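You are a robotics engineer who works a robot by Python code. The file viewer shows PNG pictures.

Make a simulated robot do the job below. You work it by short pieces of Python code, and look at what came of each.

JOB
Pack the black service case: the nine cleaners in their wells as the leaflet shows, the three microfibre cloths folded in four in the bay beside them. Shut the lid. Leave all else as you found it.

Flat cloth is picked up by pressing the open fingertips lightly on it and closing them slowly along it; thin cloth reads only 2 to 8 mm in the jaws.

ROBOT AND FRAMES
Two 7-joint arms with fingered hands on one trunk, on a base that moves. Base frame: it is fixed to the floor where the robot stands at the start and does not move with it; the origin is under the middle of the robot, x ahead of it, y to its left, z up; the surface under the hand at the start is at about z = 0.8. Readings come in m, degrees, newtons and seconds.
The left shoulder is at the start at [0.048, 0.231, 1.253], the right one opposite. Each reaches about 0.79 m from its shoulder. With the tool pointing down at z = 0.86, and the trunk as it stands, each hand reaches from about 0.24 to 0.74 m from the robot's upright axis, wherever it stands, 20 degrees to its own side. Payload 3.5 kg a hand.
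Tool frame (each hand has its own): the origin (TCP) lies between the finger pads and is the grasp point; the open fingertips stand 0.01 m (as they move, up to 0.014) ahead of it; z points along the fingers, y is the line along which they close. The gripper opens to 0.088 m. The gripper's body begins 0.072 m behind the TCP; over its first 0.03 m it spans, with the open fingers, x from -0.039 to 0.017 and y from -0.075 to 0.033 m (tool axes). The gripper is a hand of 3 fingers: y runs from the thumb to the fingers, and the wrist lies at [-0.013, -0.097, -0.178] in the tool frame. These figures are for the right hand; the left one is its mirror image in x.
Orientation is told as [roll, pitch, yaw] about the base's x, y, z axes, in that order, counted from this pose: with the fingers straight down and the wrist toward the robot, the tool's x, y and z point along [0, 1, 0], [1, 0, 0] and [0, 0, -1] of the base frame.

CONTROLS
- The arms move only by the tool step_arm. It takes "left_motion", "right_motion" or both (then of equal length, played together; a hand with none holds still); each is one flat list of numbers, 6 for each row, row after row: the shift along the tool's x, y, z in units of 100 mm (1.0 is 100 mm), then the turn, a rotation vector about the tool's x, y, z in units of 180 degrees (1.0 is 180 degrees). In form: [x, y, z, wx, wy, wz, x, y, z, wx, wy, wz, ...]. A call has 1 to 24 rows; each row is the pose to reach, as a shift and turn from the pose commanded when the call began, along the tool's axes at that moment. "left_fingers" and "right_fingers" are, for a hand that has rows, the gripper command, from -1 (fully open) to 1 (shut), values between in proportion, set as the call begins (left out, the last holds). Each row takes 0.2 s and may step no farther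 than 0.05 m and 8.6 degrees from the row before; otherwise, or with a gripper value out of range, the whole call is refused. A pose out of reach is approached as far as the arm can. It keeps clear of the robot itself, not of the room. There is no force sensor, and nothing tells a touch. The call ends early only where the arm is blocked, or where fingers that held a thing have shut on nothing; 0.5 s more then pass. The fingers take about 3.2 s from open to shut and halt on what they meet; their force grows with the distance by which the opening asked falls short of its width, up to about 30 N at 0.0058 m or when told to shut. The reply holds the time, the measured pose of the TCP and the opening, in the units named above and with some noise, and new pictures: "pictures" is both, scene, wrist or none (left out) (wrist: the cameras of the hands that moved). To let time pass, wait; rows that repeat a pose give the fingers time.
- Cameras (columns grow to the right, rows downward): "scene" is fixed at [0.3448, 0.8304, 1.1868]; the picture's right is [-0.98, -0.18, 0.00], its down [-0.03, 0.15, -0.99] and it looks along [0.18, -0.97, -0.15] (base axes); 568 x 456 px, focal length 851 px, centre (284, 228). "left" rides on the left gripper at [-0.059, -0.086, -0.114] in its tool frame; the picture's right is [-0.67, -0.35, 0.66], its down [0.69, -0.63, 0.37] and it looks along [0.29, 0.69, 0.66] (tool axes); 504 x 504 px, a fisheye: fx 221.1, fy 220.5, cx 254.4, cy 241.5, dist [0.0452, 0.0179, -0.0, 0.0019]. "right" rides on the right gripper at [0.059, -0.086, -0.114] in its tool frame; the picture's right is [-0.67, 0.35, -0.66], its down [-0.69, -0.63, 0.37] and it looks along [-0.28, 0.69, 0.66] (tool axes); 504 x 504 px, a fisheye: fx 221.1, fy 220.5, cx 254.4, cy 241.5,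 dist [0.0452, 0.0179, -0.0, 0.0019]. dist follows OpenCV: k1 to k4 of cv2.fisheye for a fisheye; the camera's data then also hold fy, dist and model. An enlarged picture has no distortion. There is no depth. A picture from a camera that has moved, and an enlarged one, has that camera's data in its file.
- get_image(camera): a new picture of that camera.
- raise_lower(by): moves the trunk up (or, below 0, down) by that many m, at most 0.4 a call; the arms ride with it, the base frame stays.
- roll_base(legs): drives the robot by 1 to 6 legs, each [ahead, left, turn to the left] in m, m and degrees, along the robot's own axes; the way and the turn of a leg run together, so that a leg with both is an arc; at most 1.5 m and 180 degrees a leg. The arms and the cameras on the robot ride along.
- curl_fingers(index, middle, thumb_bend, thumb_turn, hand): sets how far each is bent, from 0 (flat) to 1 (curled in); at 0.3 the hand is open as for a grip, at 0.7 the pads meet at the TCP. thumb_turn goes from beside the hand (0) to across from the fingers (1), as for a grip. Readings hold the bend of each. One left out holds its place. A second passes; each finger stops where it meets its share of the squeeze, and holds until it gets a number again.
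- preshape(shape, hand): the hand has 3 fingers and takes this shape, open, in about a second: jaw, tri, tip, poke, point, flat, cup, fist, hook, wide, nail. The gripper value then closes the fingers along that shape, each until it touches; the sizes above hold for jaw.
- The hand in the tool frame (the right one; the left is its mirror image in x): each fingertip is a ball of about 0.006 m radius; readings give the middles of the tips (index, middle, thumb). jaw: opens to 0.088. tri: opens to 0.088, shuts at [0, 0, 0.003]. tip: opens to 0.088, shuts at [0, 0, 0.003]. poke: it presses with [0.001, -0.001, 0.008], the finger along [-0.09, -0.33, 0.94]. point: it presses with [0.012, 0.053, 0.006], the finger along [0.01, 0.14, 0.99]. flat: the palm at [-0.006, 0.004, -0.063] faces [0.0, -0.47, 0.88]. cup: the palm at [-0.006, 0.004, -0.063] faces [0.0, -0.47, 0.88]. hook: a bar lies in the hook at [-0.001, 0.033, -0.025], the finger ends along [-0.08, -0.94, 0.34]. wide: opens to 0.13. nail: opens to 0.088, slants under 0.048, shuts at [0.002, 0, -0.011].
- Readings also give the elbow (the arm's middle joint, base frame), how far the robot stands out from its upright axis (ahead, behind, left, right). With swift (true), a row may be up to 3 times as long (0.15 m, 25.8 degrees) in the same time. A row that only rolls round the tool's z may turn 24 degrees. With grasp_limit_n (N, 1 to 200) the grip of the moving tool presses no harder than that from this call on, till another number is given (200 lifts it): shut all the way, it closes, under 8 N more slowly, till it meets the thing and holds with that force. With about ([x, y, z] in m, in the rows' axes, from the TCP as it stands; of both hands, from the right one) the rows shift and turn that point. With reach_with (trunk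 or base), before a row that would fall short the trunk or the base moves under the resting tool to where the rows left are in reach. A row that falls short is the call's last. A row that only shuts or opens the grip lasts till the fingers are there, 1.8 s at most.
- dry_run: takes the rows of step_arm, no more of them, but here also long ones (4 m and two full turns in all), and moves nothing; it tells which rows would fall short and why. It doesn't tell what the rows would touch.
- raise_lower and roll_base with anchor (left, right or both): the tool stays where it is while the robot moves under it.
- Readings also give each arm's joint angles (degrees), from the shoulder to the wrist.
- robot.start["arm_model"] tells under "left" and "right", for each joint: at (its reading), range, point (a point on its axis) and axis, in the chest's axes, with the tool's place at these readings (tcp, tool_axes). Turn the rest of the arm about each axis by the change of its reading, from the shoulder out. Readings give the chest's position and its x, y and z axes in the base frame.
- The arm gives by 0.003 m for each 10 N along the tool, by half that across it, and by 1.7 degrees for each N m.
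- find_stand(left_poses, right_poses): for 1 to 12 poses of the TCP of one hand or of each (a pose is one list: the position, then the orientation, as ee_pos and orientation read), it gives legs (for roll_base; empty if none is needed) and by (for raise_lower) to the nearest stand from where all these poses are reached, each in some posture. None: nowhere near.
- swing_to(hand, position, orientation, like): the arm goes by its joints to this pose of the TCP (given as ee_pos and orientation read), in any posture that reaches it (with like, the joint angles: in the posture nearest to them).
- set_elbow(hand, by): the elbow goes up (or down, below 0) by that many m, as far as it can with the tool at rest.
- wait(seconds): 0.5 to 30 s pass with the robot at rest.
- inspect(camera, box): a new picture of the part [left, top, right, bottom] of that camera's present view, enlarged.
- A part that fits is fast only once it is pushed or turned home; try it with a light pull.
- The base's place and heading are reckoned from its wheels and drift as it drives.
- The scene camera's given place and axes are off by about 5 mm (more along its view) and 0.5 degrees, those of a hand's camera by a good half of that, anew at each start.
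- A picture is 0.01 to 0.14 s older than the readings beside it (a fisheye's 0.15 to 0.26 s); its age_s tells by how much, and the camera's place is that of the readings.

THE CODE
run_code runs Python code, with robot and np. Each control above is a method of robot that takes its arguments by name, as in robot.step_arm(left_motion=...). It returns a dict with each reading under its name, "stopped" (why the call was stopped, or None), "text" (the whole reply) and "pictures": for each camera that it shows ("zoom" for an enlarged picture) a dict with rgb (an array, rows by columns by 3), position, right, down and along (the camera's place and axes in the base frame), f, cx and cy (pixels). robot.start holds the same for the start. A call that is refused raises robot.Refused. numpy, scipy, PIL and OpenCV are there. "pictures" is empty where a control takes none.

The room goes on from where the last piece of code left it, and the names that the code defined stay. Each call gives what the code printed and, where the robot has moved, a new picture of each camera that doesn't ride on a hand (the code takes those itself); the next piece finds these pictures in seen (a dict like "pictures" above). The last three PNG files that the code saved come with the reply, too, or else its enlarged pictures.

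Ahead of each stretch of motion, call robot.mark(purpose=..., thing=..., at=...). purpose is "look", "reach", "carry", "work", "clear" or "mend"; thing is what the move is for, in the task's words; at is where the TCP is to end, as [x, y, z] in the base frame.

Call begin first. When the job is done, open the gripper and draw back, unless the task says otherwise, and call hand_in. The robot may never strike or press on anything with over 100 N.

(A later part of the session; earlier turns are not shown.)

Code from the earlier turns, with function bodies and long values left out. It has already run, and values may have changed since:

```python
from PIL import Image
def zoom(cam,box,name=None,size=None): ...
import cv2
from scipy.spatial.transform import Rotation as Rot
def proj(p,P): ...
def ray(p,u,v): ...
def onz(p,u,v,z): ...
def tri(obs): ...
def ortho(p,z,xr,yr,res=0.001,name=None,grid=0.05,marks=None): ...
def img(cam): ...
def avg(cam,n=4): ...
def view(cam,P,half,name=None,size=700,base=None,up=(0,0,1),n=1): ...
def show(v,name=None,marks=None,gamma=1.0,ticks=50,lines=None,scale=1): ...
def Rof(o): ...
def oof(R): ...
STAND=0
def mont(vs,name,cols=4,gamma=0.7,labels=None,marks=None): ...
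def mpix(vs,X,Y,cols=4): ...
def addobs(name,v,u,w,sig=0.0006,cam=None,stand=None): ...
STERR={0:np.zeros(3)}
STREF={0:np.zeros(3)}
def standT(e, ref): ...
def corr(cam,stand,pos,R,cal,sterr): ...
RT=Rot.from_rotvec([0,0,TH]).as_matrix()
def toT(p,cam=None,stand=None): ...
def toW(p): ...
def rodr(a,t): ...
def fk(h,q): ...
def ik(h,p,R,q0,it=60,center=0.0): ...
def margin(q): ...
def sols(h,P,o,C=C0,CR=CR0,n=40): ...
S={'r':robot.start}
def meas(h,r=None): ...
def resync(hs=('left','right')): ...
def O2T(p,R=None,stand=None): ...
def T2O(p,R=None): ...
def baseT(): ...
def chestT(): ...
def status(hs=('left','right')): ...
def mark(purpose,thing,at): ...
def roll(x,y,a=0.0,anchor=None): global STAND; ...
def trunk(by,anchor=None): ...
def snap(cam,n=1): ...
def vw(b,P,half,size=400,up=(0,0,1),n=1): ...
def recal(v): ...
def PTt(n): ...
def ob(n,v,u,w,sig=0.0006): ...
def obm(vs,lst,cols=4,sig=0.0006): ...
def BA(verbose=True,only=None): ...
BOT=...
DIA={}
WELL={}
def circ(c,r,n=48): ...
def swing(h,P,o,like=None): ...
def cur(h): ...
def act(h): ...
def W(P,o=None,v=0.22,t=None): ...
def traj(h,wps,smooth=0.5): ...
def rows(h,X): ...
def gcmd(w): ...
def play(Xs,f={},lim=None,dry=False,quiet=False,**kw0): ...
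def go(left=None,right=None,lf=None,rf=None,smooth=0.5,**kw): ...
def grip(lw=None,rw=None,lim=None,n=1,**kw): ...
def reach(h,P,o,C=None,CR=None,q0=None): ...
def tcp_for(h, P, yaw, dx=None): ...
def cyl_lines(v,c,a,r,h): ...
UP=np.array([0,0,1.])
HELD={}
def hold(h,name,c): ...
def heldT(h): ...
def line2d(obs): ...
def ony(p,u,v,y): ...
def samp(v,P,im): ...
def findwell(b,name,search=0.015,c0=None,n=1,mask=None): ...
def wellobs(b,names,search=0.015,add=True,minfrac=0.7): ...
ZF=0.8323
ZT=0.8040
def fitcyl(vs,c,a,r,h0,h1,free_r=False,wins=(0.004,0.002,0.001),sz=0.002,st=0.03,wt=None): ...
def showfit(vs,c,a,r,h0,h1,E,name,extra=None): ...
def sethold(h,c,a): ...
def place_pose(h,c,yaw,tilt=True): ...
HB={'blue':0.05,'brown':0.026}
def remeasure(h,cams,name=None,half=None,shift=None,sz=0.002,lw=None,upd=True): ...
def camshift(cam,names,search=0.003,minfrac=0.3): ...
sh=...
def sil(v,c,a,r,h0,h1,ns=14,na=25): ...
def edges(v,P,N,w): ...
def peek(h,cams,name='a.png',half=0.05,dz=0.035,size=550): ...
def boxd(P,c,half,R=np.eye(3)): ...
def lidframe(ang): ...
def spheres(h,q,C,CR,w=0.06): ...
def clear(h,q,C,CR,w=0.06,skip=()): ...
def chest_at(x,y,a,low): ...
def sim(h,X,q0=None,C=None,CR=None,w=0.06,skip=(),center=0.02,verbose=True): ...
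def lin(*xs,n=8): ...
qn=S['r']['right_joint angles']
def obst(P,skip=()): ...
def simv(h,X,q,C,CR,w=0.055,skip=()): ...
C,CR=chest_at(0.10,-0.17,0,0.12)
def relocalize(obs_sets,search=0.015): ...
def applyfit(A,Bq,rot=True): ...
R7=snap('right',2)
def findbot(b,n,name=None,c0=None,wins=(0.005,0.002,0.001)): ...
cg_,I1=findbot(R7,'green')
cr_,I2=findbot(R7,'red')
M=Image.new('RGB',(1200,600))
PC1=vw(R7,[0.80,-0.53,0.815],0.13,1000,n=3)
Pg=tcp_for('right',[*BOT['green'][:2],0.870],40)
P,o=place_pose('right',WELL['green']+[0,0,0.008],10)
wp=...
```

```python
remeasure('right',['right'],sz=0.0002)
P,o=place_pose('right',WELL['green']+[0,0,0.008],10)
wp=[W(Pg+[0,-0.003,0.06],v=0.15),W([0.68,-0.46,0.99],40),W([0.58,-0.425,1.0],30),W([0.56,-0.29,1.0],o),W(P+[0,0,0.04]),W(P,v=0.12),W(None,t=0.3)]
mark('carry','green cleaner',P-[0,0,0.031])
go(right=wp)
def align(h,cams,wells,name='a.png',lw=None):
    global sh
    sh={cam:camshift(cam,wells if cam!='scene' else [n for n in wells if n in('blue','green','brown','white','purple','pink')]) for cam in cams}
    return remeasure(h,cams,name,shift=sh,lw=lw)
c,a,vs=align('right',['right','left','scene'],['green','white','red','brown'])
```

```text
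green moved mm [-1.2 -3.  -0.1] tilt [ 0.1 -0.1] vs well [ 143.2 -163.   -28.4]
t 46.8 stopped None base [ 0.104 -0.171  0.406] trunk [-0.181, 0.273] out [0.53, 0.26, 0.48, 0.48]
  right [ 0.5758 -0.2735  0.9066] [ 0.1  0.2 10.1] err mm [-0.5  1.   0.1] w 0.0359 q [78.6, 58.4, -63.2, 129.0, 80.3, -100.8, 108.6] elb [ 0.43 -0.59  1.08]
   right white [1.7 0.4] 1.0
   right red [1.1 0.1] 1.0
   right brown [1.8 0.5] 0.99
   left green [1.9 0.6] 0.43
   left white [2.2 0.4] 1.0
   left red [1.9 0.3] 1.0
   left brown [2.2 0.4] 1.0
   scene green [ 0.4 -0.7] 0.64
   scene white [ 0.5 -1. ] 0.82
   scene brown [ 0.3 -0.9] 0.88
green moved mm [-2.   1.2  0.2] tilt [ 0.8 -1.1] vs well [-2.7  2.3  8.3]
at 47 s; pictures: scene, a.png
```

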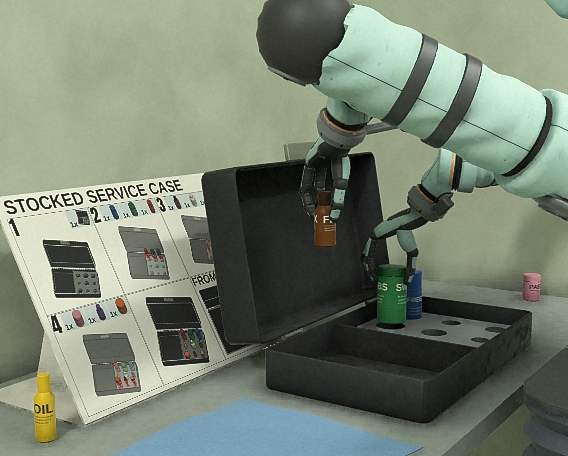

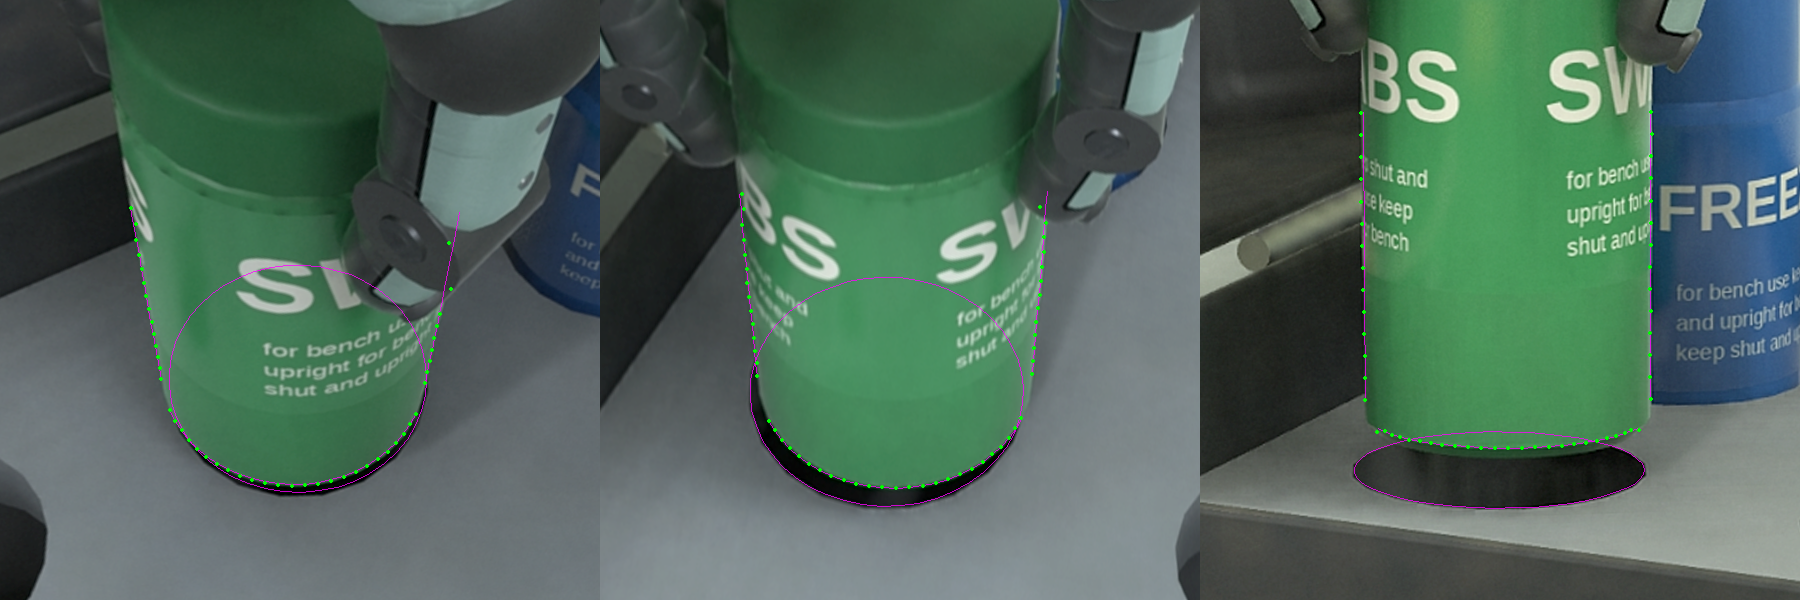

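```python
ZW=0.8092
def insert(h,yaw,roll=0.0):
    n=HELD[h]['name'];resync([h])
    P,o=place_pose(h,WELL[n]+[0,0,0.004],yaw)
    go(**{h:[W(P,o,v=0.025),W(P-[0,0,0.002],v=0.01),W(P-[0,0,0.009],v=0.025),W(P-[0,0,0.004+ZF-ZW],v=0.04)]},smooth=0.3)
    return P-[0,0,0.004+ZF-ZW],o
P,o=insert('right',10)
peek('right',['right','left','scene'],half=0.06,dz=0.05);print(S['r']['right_fingertips'])
```

```text
t 48.7 stopped None base [ 0.104 -0.171  0.406] trunk [-0.181, 0.273] out [0.53, 0.26, 0.48, 0.48]
  right [ 0.5777 -0.2749  0.8749] [-1.2 -0.8 10.1] err mm [ 0.1 -0.5 -0.2] w 0.0367 q [74.6, 56.6, -65.5, 128.2, 72.8, -99.8, 108.4] elb [ 0.43 -0.58  1.06]
[[0.0046, 0.0208, 0.0032], [-0.0093, 0.0232, 0.0025], [0.0002, -0.0286, 0.0024]]
at 49 s; pictures: scene, a.png
```

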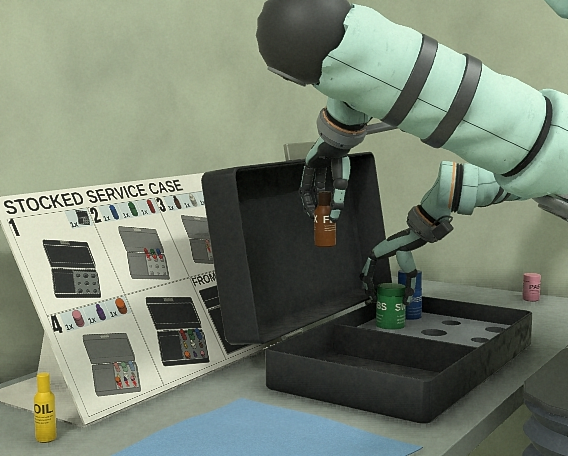

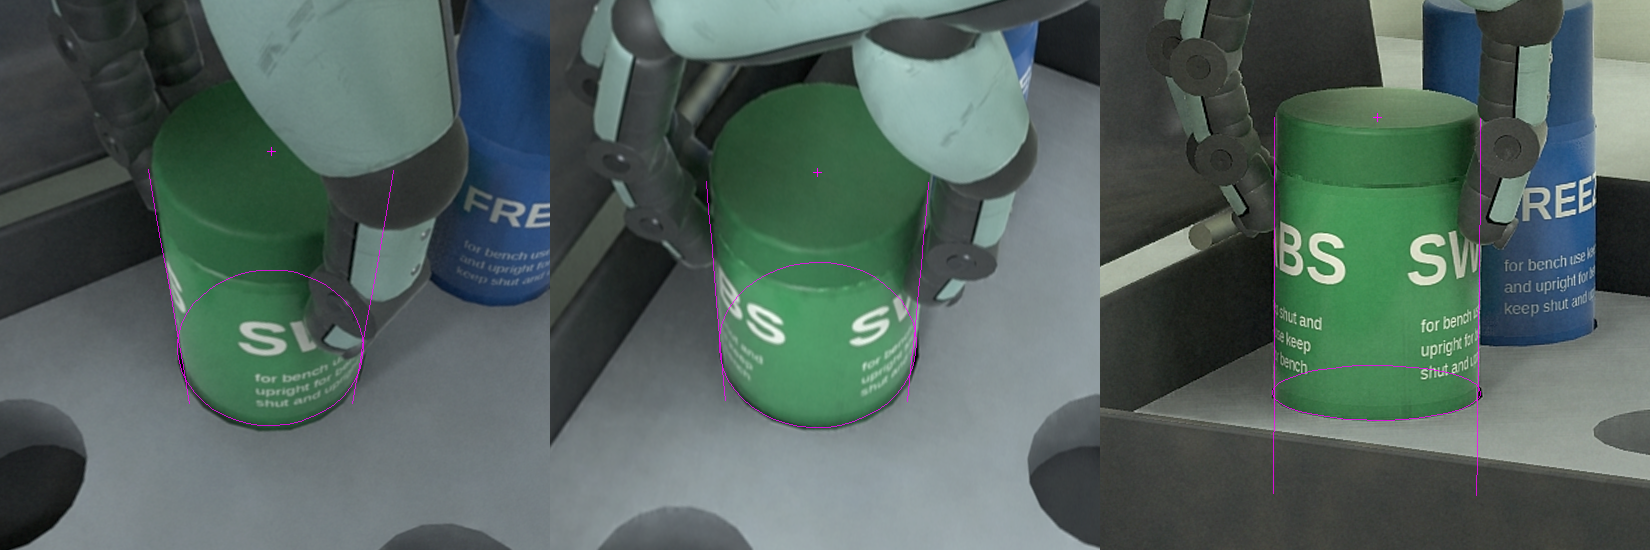

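```python
mark('clear','green cleaner',P+[0,0,0.06])
grip(rw=0.053)
BOT['green']=np.array([*WELL['green'][:2],0.896]);HELD.pop('right')
def tcp_for2(h,P,o,dx=None,dz=0.003):
    dx=(-0.0015 if h=='right' else 0.0015) if dx is None else dx
    return np.array(P,float)-Rof(o)@np.array([dx,0,dz])   # P: point on the axis at finger height
oR=[-22,0,85]
Pr=tcp_for2('right',[*BOT['red'][:2],0.879],oR)
wp=[W(P+[-0.004,0,0.055],10,v=0.15),W([0.575,-0.34,0.965],20),W([0.60,-0.46,0.965],40),W([0.78,-0.50,0.95],[-18,0,78]),W(Pr+[0,-0.04,0.06],oR),W(Pr+[0,0,0.05],v=0.12),W(None,t=0.3)]
X=traj('right',wp);q=sim('right',X,w=0.053);print(len(X))
sim('right',lin(X[-1],np.r_[Pr,oR]),q,skip=('red',),w=0.053)
go(right=wp,dry=True)
```

```text
t 50.0 stopped None base [ 0.104 -0.171  0.406] trunk [-0.181, 0.273] out [0.54, 0.26, 0.48, 0.48]
  right [ 0.5777 -0.275   0.875 ] [-1.2 -0.8 10.1] err mm [ 0.1 -0.5 -0.1] w 0.053 q [74.6, 56.7, -65.5, 128.2, 72.8, -99.8, 108.4] elb [ 0.43 -0.58  1.06]
right q [ 83.  40. -43.  45. 118. -80. -56.] err 0.0001 margin 13 elbow [ 0.48 -0.5   1.07] [(-0.002, 'green', 'thumb', [0.58, -0.27, 0.88]), (0.004, 'lid', 'fing', [0.58, -0.27, 0.88]), (0.011, 'case', 'fing', [0.58, -0.27, 0.88])]
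20
right q [ 79.  38. -43.  43. 116. -76. -62.] err 0.0001 margin 41 elbow [ 0.47 -0.5   1.04] [(0.024, 'lid', 'wrist', [0.82, -0.35, 0.92]), (0.065, 'table', 'fing', [0.82, -0.35, 0.88]), (0.09, 'blue', 'elbow', [0.82, -0.35, 0.88])]
20 rows; every row is in reach
right fingertips at the last pose, as now bent (base frame): [[0.621, -0.615, 0.928], [0.633, -0.621, 0.933], [0.594, -0.675, 0.93]]
at 50 s; pictures: scene
```

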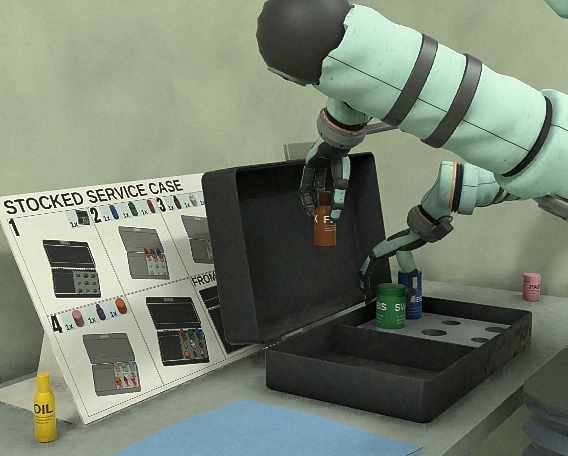

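```python
C,CR=chestT();q=np.array(S['r']['right_joint angles'])
for x in X:
    q,e=ik('right',CR.T@(x[:3]-C),CR.T@Rof(x[3:]),q,40,0);print(x[:3].round(2),clear('right',q,C,CR,0.053)[:2])
```

```text
[ 0.58 -0.27  0.88] [(-0.002, 'green', 'thumb'), (0.004, 'lid', 'fing')]
[ 0.58 -0.27  0.91] [(0.0, 'green', 'thumb'), (0.022, 'lid', 'fing')]
[ 0.57 -0.29  0.93] [(0.024, 'green', 'fing'), (0.034, 'blue', 'thumb')]
[ 0.57 -0.32  0.95] [(0.034, 'blue', 'fing'), (0.046, 'green', 'fing')]
[ 0.58 -0.36  0.96] [(0.022, 'lid', 'fing'), (0.044, 'blue', 'fing')]
[ 0.59 -0.4   0.96] [(0.006, 'lid', 'fing'), (0.037, 'wallR', 'elbow')]
[ 0.6  -0.44  0.96] [(0.02, 'lid', 'fing'), (0.029, 'wallR', 'elbow')]
[ 0.62 -0.46  0.96] [(0.032, 'wallR', 'elbow'), (0.033, 'lid', 'fing')]
[ 0.66 -0.47  0.96] [(0.036, 'lid', 'fing'), (0.043, 'wallR', 'elbow')]
[ 0.69 -0.48  0.96] [(0.04, 'lid', 'fing'), (0.058, 'wallR', 'elbow')]
[ 0.72 -0.49  0.95] [(0.051, 'lid', 'fing'), (0.077, 'wallR', 'elbow')]
[ 0.75 -0.49  0.95] [(0.066, 'lid', 'knuck'), (0.084, 'red', 'fing')]
[ 0.78 -0.49  0.95] [(0.067, 'red', 'fing'), (0.072, 'lid', 'knuck')]
[ 0.8  -0.45  0.95] [(0.038, 'red', 'fing'), (0.061, 'lid', 'knuck')]
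[ 0.81 -0.41  0.94] [(0.03, 'red', 'fing'), (0.054, 'lid', 'flange')]
[ 0.82 -0.38  0.94] [(0.026, 'red', 'fing'), (0.039, 'lid', 'flange')]
[ 0.82 -0.36  0.93] [(0.021, 'red', 'fing'), (0.03, 'lid', 'wrist')]
[ 0.82 -0.36  0.93] [(0.019, 'red', 'fing'), (0.025, 'lid', 'cam')]
[ 0.82 -0.35  0.93] [(0.019, 'red', 'fing'), (0.025, 'lid', 'cam')]
[ 0.82 -0.35  0.93] [(0.019, 'red', 'fing'), (0.025, 'lid', 'cam')]
at 50 s; pictures: none, as the robot has not moved
```

```python
wp=[W(P+[-0.004,0,0.055],10,v=0.15),W([0.563,-0.34,0.96],15),W([0.572,-0.435,0.96],25),W([0.66,-0.485,0.96],48),W([0.78,-0.50,0.95],[-18,0,78]),W(Pr+[0,-0.04,0.06],oR),W(Pr+[0,0,0.05],v=0.12),W(None,t=0.3)]
X=traj('right',wp);sim('right',X[3:],w=0.053)
q=np.array(S['r']['right_joint angles']);ok=1
for i,x in enumerate(X):
    q,e=ik('right',CR.T@(x[:3]-C),CR.T@Rof(x[3:]),q,40,0)
    if i>2: ok=min(ok,clear('right',q,C,CR,0.053)[0][0])
print(ok)
if ok>0.015:
    mark('reach','red cleaner',Pr)
    go(right=wp)
    R8=snap('right');c,I=findbot(R8,'red','a.png');show(R8,'b.png',scale=2,gamma=0.7)
```

```text
right q [ 83.  41. -45.  45. 119. -80. -57.] err 0.0002 margin 11 elbow [ 0.48 -0.5   1.07] [(0.019, 'red', 'fing', [0.82, -0.35, 0.93]), (0.021, 'lid', 'fing', [0.57, -0.41, 0.96]), (0.027, 'wallR', 'elbow', [0.58, -0.44, 0.96])]
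0.019
t 54.7 stopped None base [ 0.104 -0.171  0.406] trunk [-0.181, 0.273] out [0.74, 0.26, 0.48, 0.41]
  right [ 0.8199 -0.3553  0.9324] [-22.4   0.1  84.9] err mm [ 0.3 -0.3  1.2] w 0.0534 q [81.9, 40.6, -40.8, 47.8, 115.7, -81.0, -54.5] elb [ 0.47 -0.51  1.06]
red [ 0.8216 -0.3578  0.804 ] [-0.6 -2.6 -0. ]
at 55 s; pictures: scene, a.png, b.png
```

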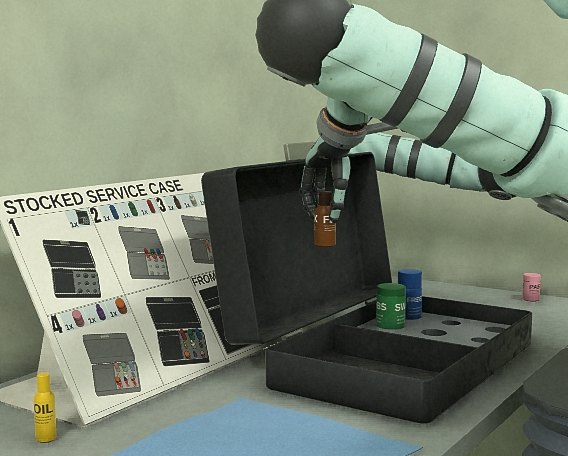

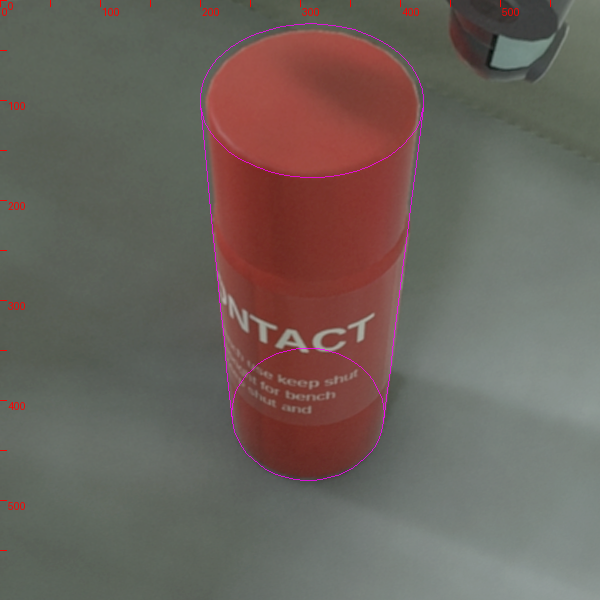

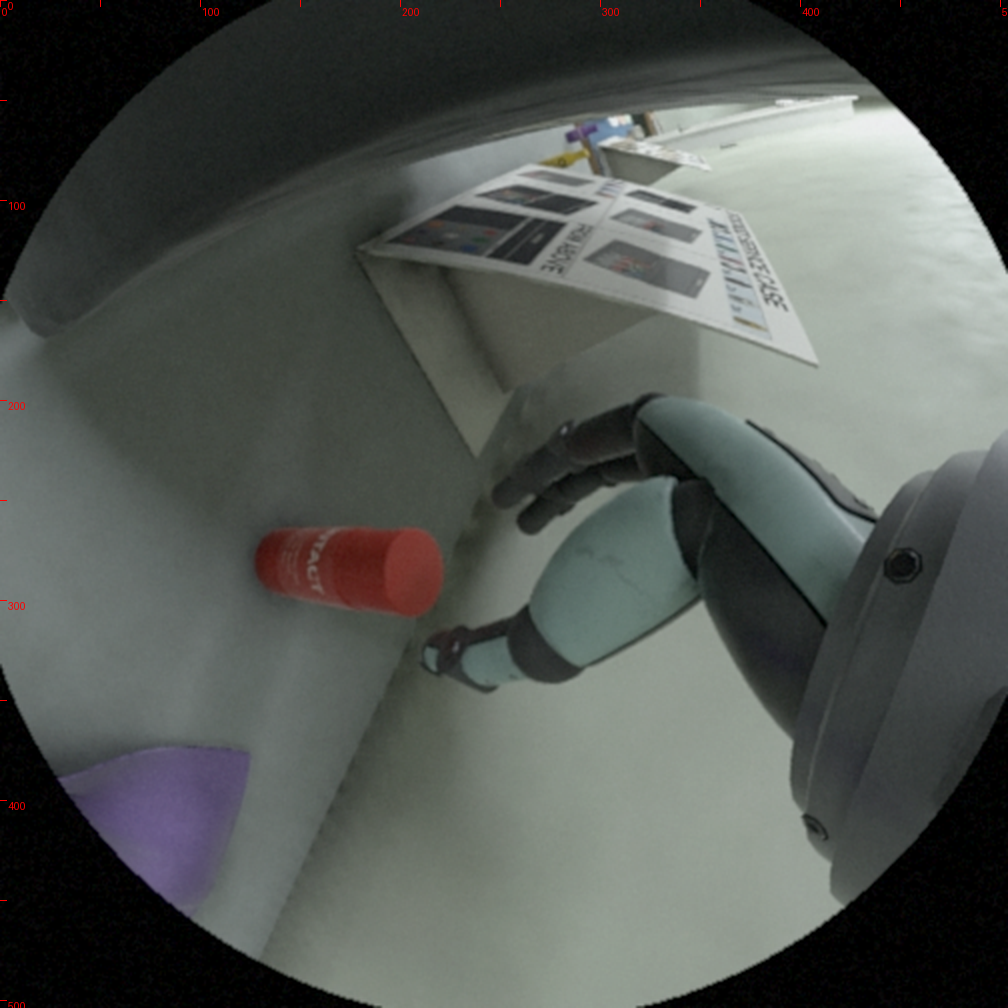

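```python
ul=np.array([0.5,0,0.866]);O_=PTt('lbl')
vv=vw(R8,O_+ul*0.07+[0,-0.33,0],0.085,900,n=4)
uu,ww=np.meshgrid(np.linspace(-0.25,-0.41,800),np.linspace(0.15,-0.01,800))
Q=O_+uu[...,None]*np.array([0,1,0])+ww[...,None]*ul;m=proj(vv,Q).astype(np.float32)
Image.fromarray((255*(cv2.remap(vv['rgb'],m[...,0],m[...,1],cv2.INTER_CUBIC)/255.)**0.55).astype(np.uint8)).save('b.png')
PC2=vw(R8,[0.84,-0.47,0.81],0.06,700,n=2)
BOT['red'][:2]=c[:2];resync()
Pr=tcp_for2('right',[*BOT['red'][:2],0.881],oR)
go(right=[W(Pr,oR,v=0.12)])
grip(rw=0,lim=12);print(S['r']['right_fingertips'])
hold('right','red',[*BOT['red'][:2],ZT]);HB['red']=0.055
remeasure('right',['right'],'a.png',sz=0.0002)
```

```text
t 55.9 stopped None base [ 0.104 -0.171  0.406] trunk [-0.181, 0.273] out [0.74, 0.26, 0.48, 0.41]
  right [ 0.8191 -0.3576  0.8836] [-22.   -0.3  84.9] err mm [-0.   0.   0.4] w 0.0534 q [77.7, 38.4, -39.9, 45.6, 113.8, -77.2, -59.8] elb [ 0.47 -0.5   1.04]
t 57.9 stopped None base [ 0.104 -0.171  0.406] trunk [-0.181, 0.273] out [0.74, 0.26, 0.48, 0.41]
  right [ 0.8191 -0.3577  0.8835] [-21.9  -0.3  84.9] err mm [ 0.  -0.1  0.3] w 0.0269 q [77.7, 38.4, -39.9, 45.6, 113.8, -77.2, -59.8] elb [ 0.47 -0.5   1.04]
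[[0.006, 0.0169, 0.0034], [-0.01, 0.0185, 0.0028], [-0.0008, -0.021, 0.0029]]
red moved mm [ 0.7 -1.9 -1.1] tilt [-0.9 -0.7] vs well [ 248.5 -148.5  -29.4]
at 58 s; pictures: scene, b.png, a.png
```

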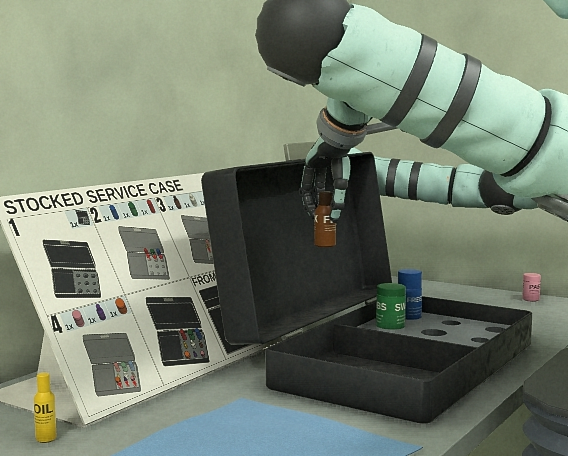

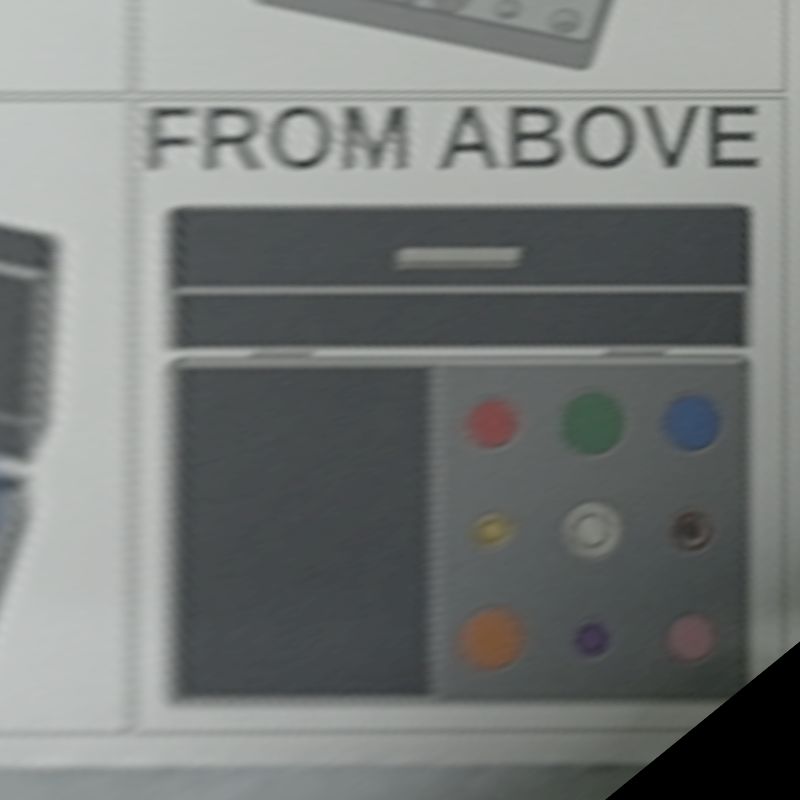

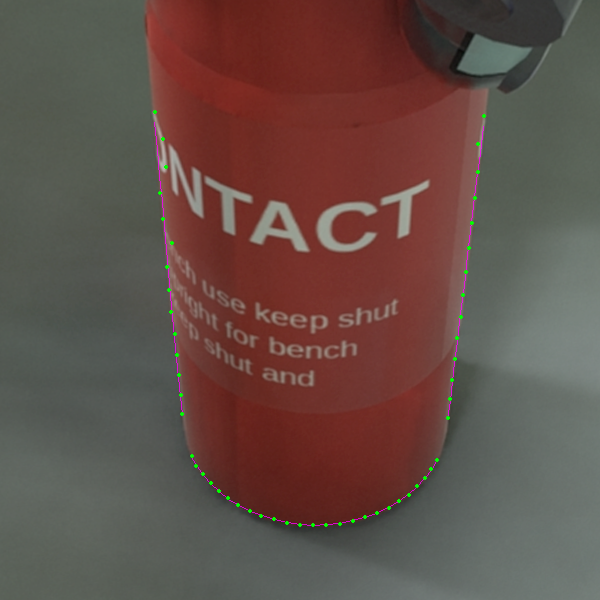

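```python
def simfull(Xs,w={},skip=(),q0=None,C=None,CR=None,start=0,heldr=True):
    if C is None: C,CR=chestT()
    qs={h:np.array(S['r'][h+'_joint angles'] if q0 is None else q0[h],float) for h in('left','right')}
    n=max(len(X) for X in Xs.values());best={};em=0;mm=999
    for i in range(n):
        SP={}
        for h in qs:
            if h in Xs:
                x=Xs[h][min(i,len(Xs[h])-1)];qs[h],e=ik(h,CR.T@(x[:3]-C),CR.T@Rof(x[3:]),qs[h],40,0);em=max(em,e);mm=min(mm,margin(qs[h]))
            P,r,nm=spheres(h,qs[h],C,CR,w.get(h,0.04))
            if h in HELD:
                p,R,_,_=fk(h,qs[h]);p=C+CR@p;R=CR@R;rr=DIA[HELD[h]['name']]/2
                P=np.vstack([P]+[p+R@(HELD[h]['c']+HELD[h]['a']*z) for z in(rr*.7,0.04)]);r=np.r_[r,rr*1.1,rr];nm=nm+['load']*2
            SP[h]=(P,r,nm)
            if h in Xs and i>=start:
                for k,v in obst(P,tuple(skip)+tuple(HELD[g]['name'] for g in HELD)).items():
                    if k in skip: continue
                    j=(v-r).argmin();d=round(float((v-r)[j]),3)
                    if (h,k) not in best or d<best[h,k][0]: best[h,k]=(d,h[0],k,nm[j],i)
        D=np.linalg.norm(SP['left'][0][:,None]-SP['right'][0][None],axis=2)-SP['left'][1][:,None]-SP['right'][1][None];a,b=np.unravel_index(D.argmin(),D.shape)
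        if 'arms' not in best or D[a,b]<best['arms'][0]: best['arms']=(round(float(D[a,b]),3),'arms',SP['left'][2][a],SP['right'][2][b],i)
    print(n,'rows err',round(em,4),'margin',round(mm),sorted(best.values())[:5],{h:qs[h].round(0).tolist() for h in Xs})
    return qs
def place_pose(h,c,yaw,tilt=True):
    R=Rof([HELD[h].get('roll',0),0,yaw]);a=R@HELD[h]['a']
    if tilt:
        ax=np.cross(a,UP);R=Rot.from_rotvec(ax*np.arcsin(np.linalg.norm(ax))/max(np.linalg.norm(ax),1e-9)).as_matrix()@R
    return np.array(c)-R@HELD[h]['c'],oof(R)
HELD['right']['roll']=-22
p=cur('right')[:3]
for yaw in(35,45,55):
    P,o=place_pose('right',WELL['red']+[0,0,0.008],yaw)
    wp=[W(p+[0,-0.005,0.04],v=0.15),W([0.81,-0.47,0.97],[-22,0,80]),W([0.67,-0.49,1.0],[-22,0,55]),W([0.575,-0.43,1.01],[-22,0,38]),W([0.56,-0.25,1.005],o),W(P+[-0.003,0,0.05]),W(P,v=0.12),W(None,t=0.3)]
    simfull({'right':traj('right',wp)},w={'right':0.03,'left':0.025},start=2)
```

```text
21 rows err 0.0002 margin 9 [(0.001, 'r', 'case', 'load', 18), (0.012, 'r', 'blue', 'load', 12), (0.015, 'r', 'green', 'load', 15), (0.029, 'r', 'table', 'load', 19), (0.03, 'r', 'lid', 'load', 17)] {'right': [86.0, 43.0, -68.0, 124.0, 80.0, -112.0, 90.0]}
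21 rows err 0.0002 margin 9 [(0.001, 'r', 'case', 'load', 18), (0.012, 'r', 'blue', 'load', 12), (0.015, 'r', 'green', 'load', 15), (0.029, 'r', 'table', 'load', 19), (0.03, 'r', 'lid', 'load', 17)] {'right': [82.0, 45.0, -63.0, 126.0, 76.0, -104.0, 75.0]}
21 rows err 0.0002 margin 9 [(0.001, 'r', 'case', 'load', 18), (0.012, 'r', 'blue', 'load', 12), (0.015, 'r', 'green', 'load', 15), (0.029, 'r', 'table', 'load', 19), (0.03, 'r', 'lid', 'load', 17)] {'right': [78.0, 47.0, -59.0, 126.0, 75.0, -96.0, 59.0]}
at 58 s; pictures: none, as the robot has not moved
```

```python
P,o=place_pose('right',WELL['red']+[0,0,0.008],45)
wp=[W(p+[0,-0.005,0.04],v=0.15),W([0.81,-0.47,0.97],[-22,0,80]),W([0.67,-0.49,1.0],[-22,0,55]),W([0.572,-0.43,1.015],[-22,0,40]),W([0.56,-0.25,1.01],o),W(P+[-0.003,0,0.05]),W(P,v=0.12),W(None,t=0.3)]
mark('carry','red cleaner',P-[0,0,0.031])
go(right=wp)
c,a,vs=align('right',['right','left','scene'],['red','white','yellow','brown'])
```

```text
t 63.0 stopped None base [ 0.104 -0.171  0.406] trunk [-0.181, 0.273] out [0.53, 0.26, 0.48, 0.42]
  right [ 0.5741 -0.208   0.9215] [-20.8   0.6  45.2] err mm [-0.2 -0.3  0.6] w 0.0261 q [84.4, 46.3, -65.9, 125.6, 76.7, -101.5, 75.5] elb [ 0.47 -0.53  1.08]
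   right red [-0.2  0.2] 0.54
   right white [0.6 0.6] 0.99
   right yellow [0.4 0.2] 1.0
   right brown [0.6 0.8] 0.99
   left red [1.8 0.2] 0.54
   left white [2.  0.4] 1.0
   left yellow [1.8 0.3] 1.0
   left brown [2.  0.3] 1.0
   scene white [ 0.5 -1. ] 0.9
   scene brown [ 0.3 -0.9] 0.89
red moved mm [ 1.7 -2.8  1.4] tilt [-0.2  1.1] vs well [ 1.2 -3.  10. ]
at 63 s; pictures: scene, a.png
```

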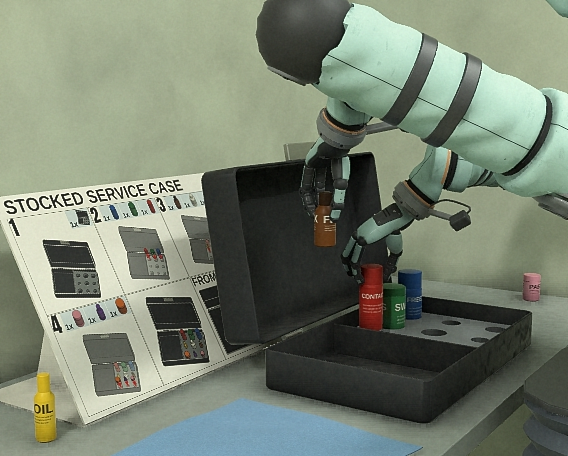

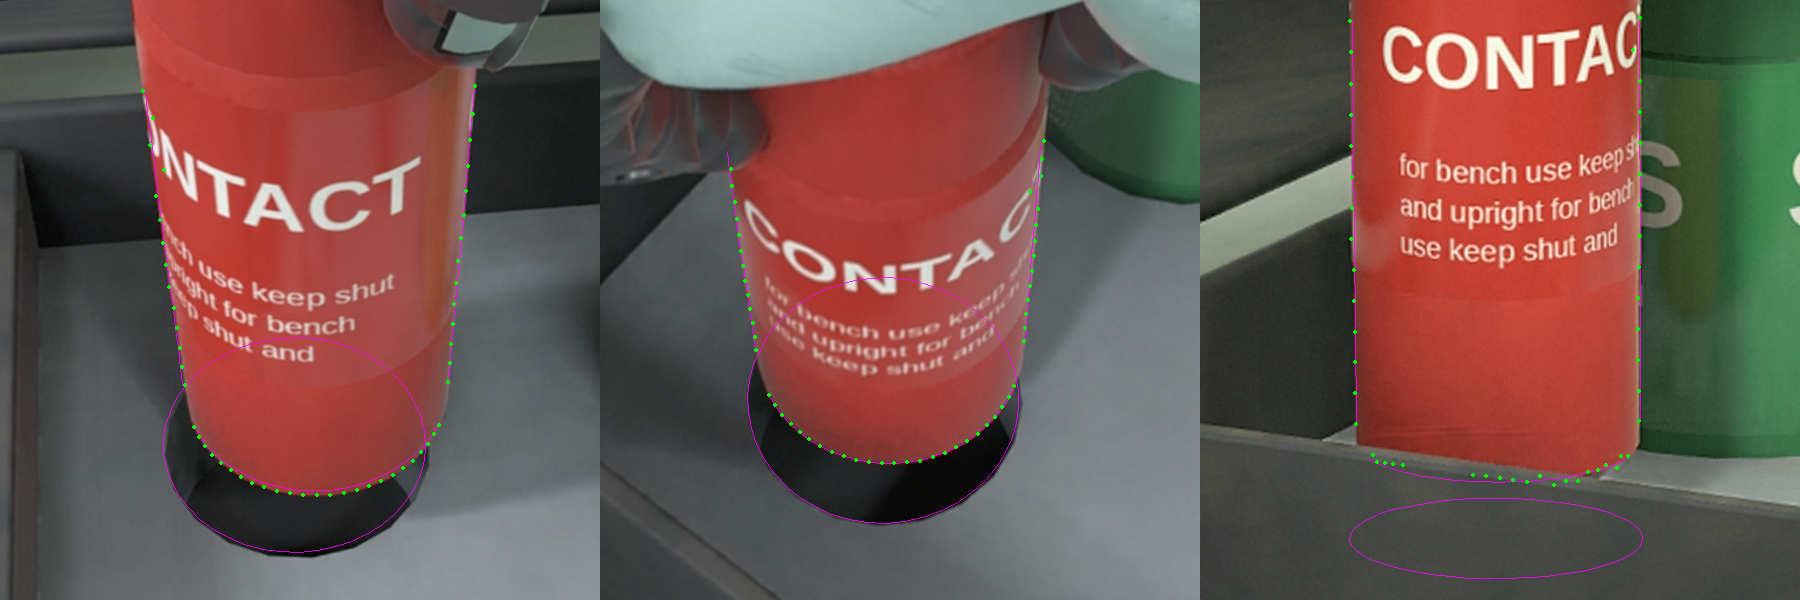

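```python
_edges=edges;NOARC=set()
def edges(v,P,N,w):
    Q,ok=_edges(v,P,N,w)
    if v['cam'] in NOARC: ok[28:]=False
    return Q,ok
NOARC={'scene'};sh['right']=np.array([0.0,0.0002,0]);sh['left']=np.array([0.0018,0.0002,0])
c,a,vs=remeasure('right',['right','left','scene'],'b.png',shift=sh)
P,o=insert('right',45)
peek('right',['right','left','scene'],half=0.06,dz=0.05);print(S['r']['right_fingertips'])
```

```text
red moved mm [ 0.3  0.1 -0.5] tilt [-0.9  1.6] vs well [ 1.5 -2.9  9.5]
t 64.9 stopped None base [ 0.104 -0.171  0.406] trunk [-0.181, 0.273] out [0.53, 0.26, 0.48, 0.42]
  right [ 0.5744 -0.2078  0.8891] [-19.    0.   44.8] err mm [ 0.4 -0.4  0.1] w 0.0261 q [79.4, 45.5, -67.1, 124.8, 70.1, -97.8, 74.4] elb [ 0.46 -0.53  1.05]
[[0.0053, 0.0175, 0.0032], [-0.01, 0.0185, 0.0028], [-0.0008, -0.0223, 0.0021]]
at 65 s; pictures: scene, b.png, a.png
```

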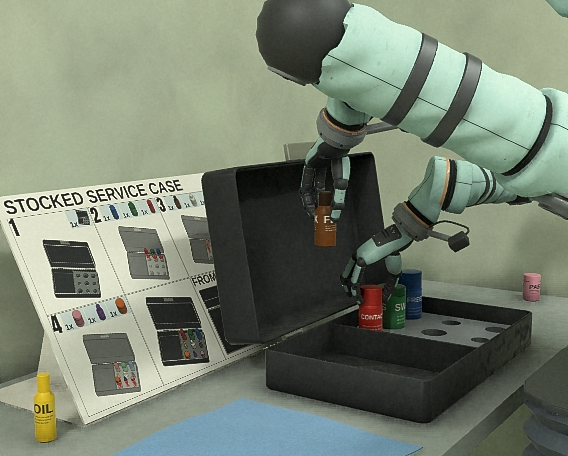

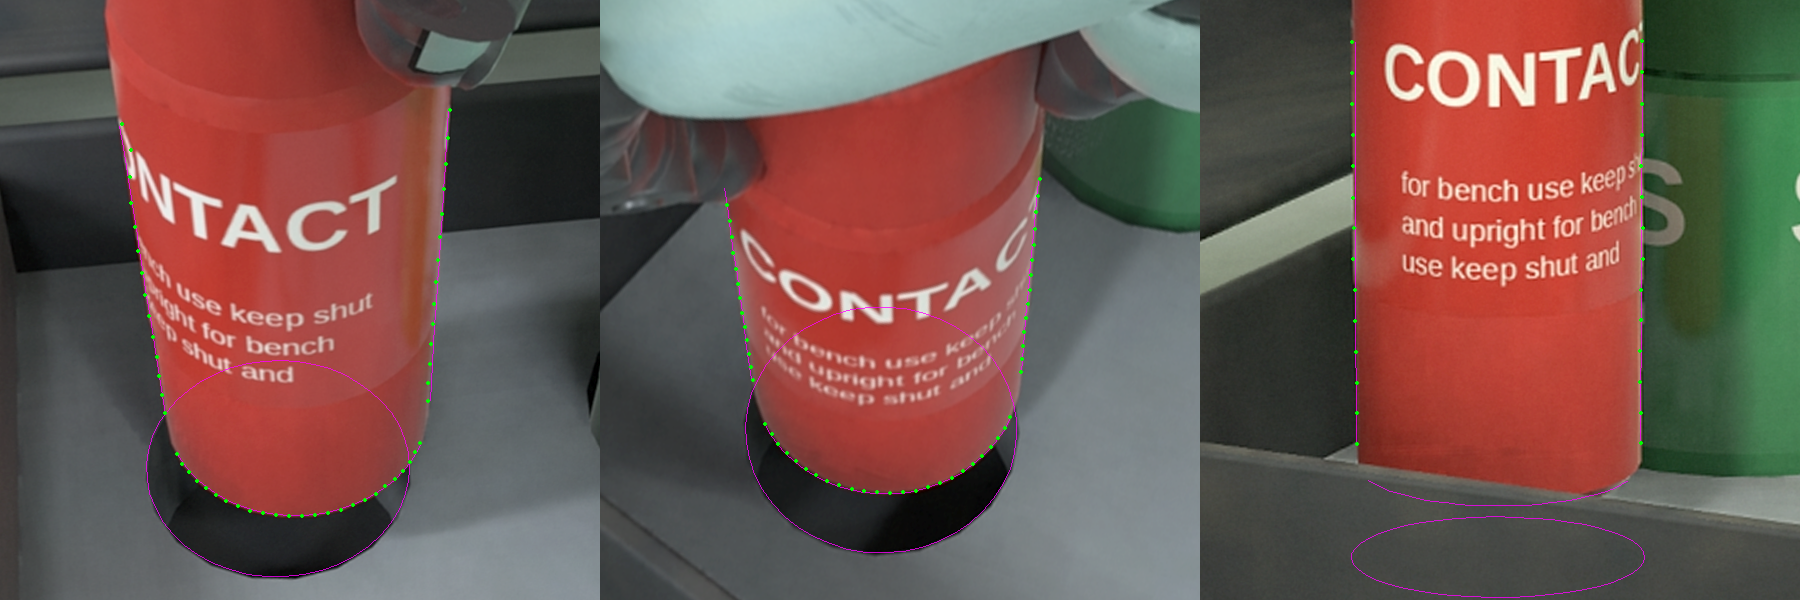

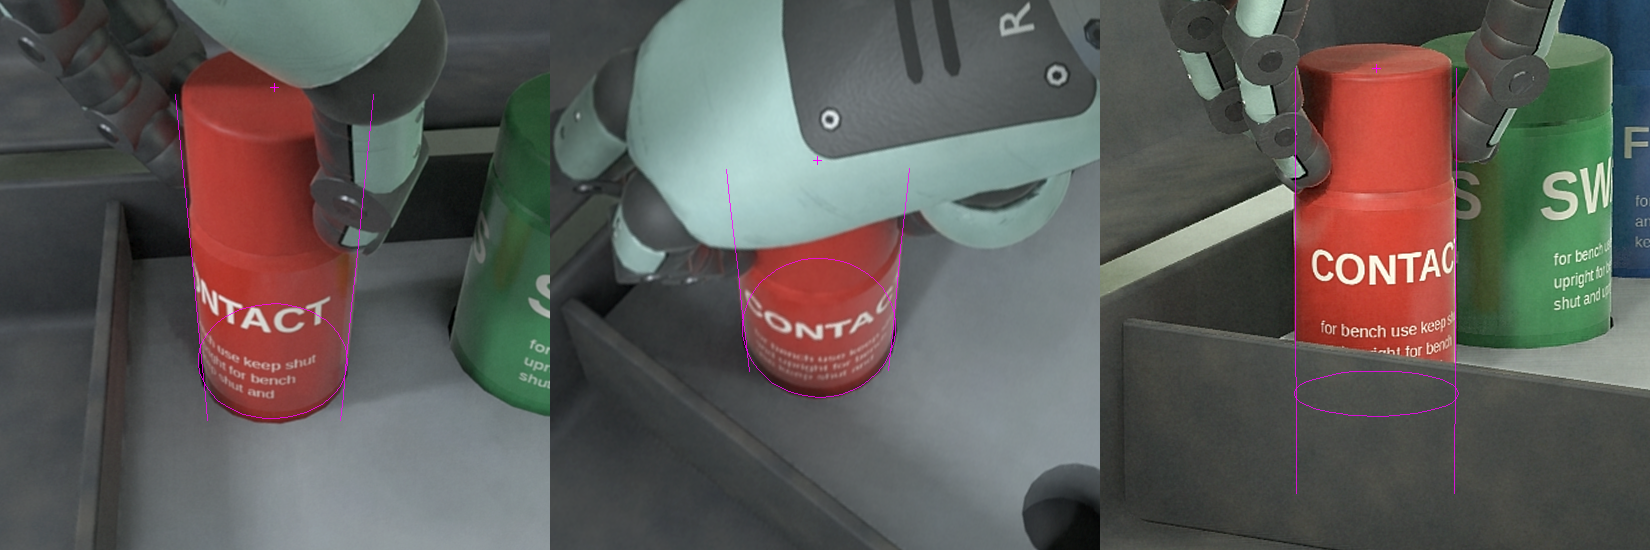

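```python
mark('clear','red cleaner',P+[0,0,0.06])
grip(rw=0.044);HELD.pop('right');BOT['red']=np.array([*WELL['red'][:2],0.907]);NOARC=set()
Pr_=cur('right')[:3]
remeasure('left',['left'],sz=0.0003)
Pl,ol=place_pose('left',WELL['brown']+[0,0,0.008],-40);print(Pl,ol)
for park,yaw in[([0.55,-0.53,1.0],10),([0.55,-0.53,1.0],-10),([0.55,-0.56,1.05],0),([0.54,-0.52,0.97],0)]:
    wr=[W(Pr_+[0,0,0.05],v=0.15),W([0.555,-0.32,0.97],[-8,0,25]),W(park,yaw)]
    wl=[W(None,t=1.2),W([0.52,-0.16,1.0],-32),W(Pl+[-0.003,0.01,0.07],ol),W(Pl+[0,0,0.04]),W(Pl,v=0.12),W(None,t=0.3)]
    simfull({'right':traj('right',wr),'left':traj('left',wl)},w={'right':0.044,'left':0.025},start=3)
```

```text
t 66.3 stopped None base [ 0.104 -0.171  0.406] trunk [-0.181, 0.273] out [0.53, 0.26, 0.48, 0.42]
  right [ 0.5741 -0.2075  0.8886] [-19.    0.   44.8] err mm [ 0.2 -0.1 -0.4] w 0.0441 q [79.4, 45.5, -67.2, 124.7, 70.0, -97.8, 74.4] elb [ 0.46 -0.53  1.05]
brown moved mm [ 0.6 -1.5  0. ] tilt [-12.8   6.2] vs well [ 78.8 263.6 157.3]
[ 0.5084 -0.3542  0.8797] [ -0.0809  14.3374 -40.0102]
19 rows err 0.0001 margin 8 [(0.002, 'l', 'case', 'load', 16), (0.013, 'l', 'blue', 'fing', 14), (0.025, 'r', 'wallR', 'elbow', 8), (0.031, 'l', 'table', 'load', 16), (0.032, 'l', 'green', 'load', 11)] {'right': [58.0, 116.0, -46.0, 126.0, 107.0, -53.0, 44.0], 'left': [115.0, 9.0, -92.0, 84.0, 101.0, -69.0, 84.0]}
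19 rows err 0.0001 margin 7 [(0.002, 'l', 'case', 'load', 16), (0.013, 'l', 'blue', 'fing', 14), (0.026, 'r', 'wallR', 'elbow', 9), (0.031, 'l', 'table', 'load', 16), (0.032, 'l', 'green', 'load', 11)] {'right': [65.0, 112.0, -48.0, 131.0, 97.0, -71.0, 80.0], 'left': [115.0, 9.0, -92.0, 84.0, 101.0, -69.0, 84.0]}
19 rows err 0.0001 margin 8 [(0.002, 'l', 'case', 'load', 16), (0.013, 'l', 'blue', 'fing', 14), (0.027, 'r', 'wallR', 'elbow', 8), (0.031, 'l', 'table', 'load', 16), (0.032, 'l', 'green', 'load', 11)] {'right': [66.0, 119.0, -46.0, 122.0, 114.0, -64.0, 51.0], 'left': [115.0, 9.0, -92.0, 84.0, 101.0, -69.0, 84.0]}
19 rows err 0.0001 margin 7 [(0.002, 'l', 'case', 'load', 16), (0.013, 'l', 'blue', 'fing', 14), (0.024, 'r', 'wallR', 'elbow', 8), (0.031, 'l', 'table', 'load', 16), (0.032, 'l', 'green', 'load', 11)] {'right': [58.0, 114.0, -48.0, 133.0, 91.0, -57.0, 69.0], 'left': [115.0, 9.0, -92.0, 84.0, 101.0, -69.0, 84.0]}
at 66 s; pictures: scene, 494_zoom.png, 495_zoom.png
```

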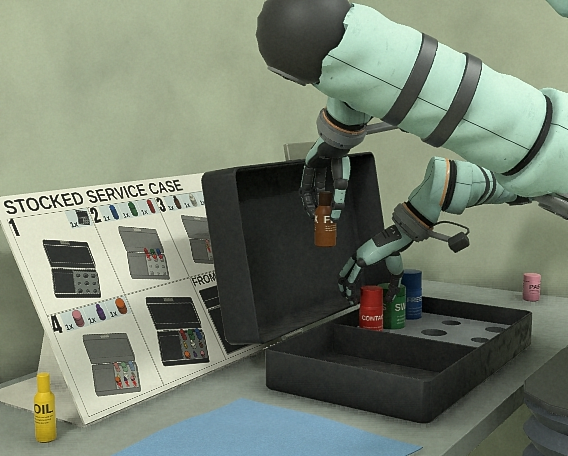

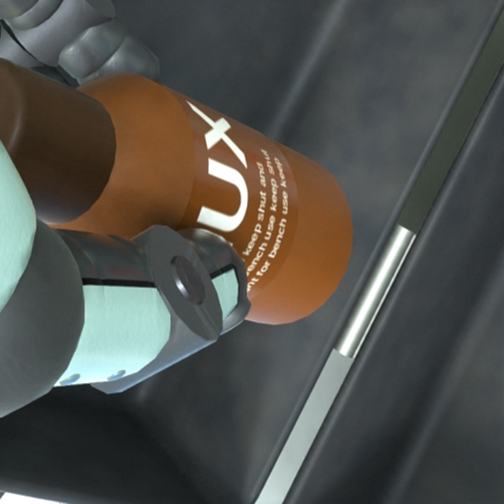

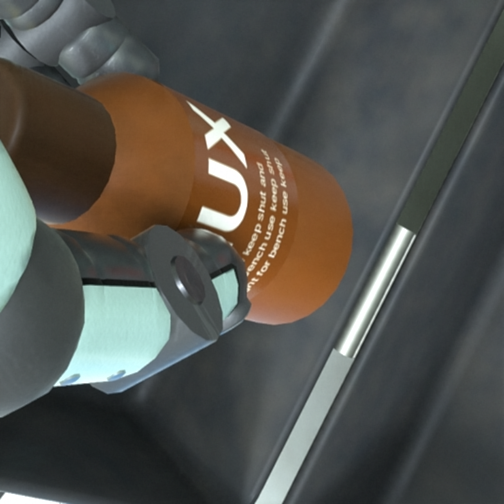

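```python
p,R=O2T(*meas('left'));HELD['left']['a']=R.T@UP;HELD['left']['c']=np.array([0.0024,-0.0015,0.040])
c,a,vs=remeasure('left',['left','scene'],'a.png',sz=0.001);print(HELD['left'])
```

```text
brown moved mm [-1.2 -1.1 -1.2] tilt [-1.4 -0. ] vs well [ 77.6 264.  157. ]
{'name': 'brown', 'c': array([ 0.0009, -0.0021,  0.0412]), 'a': array([-0.0165, -0.0226, -0.9996])}
at 66 s; pictures: a.png
```

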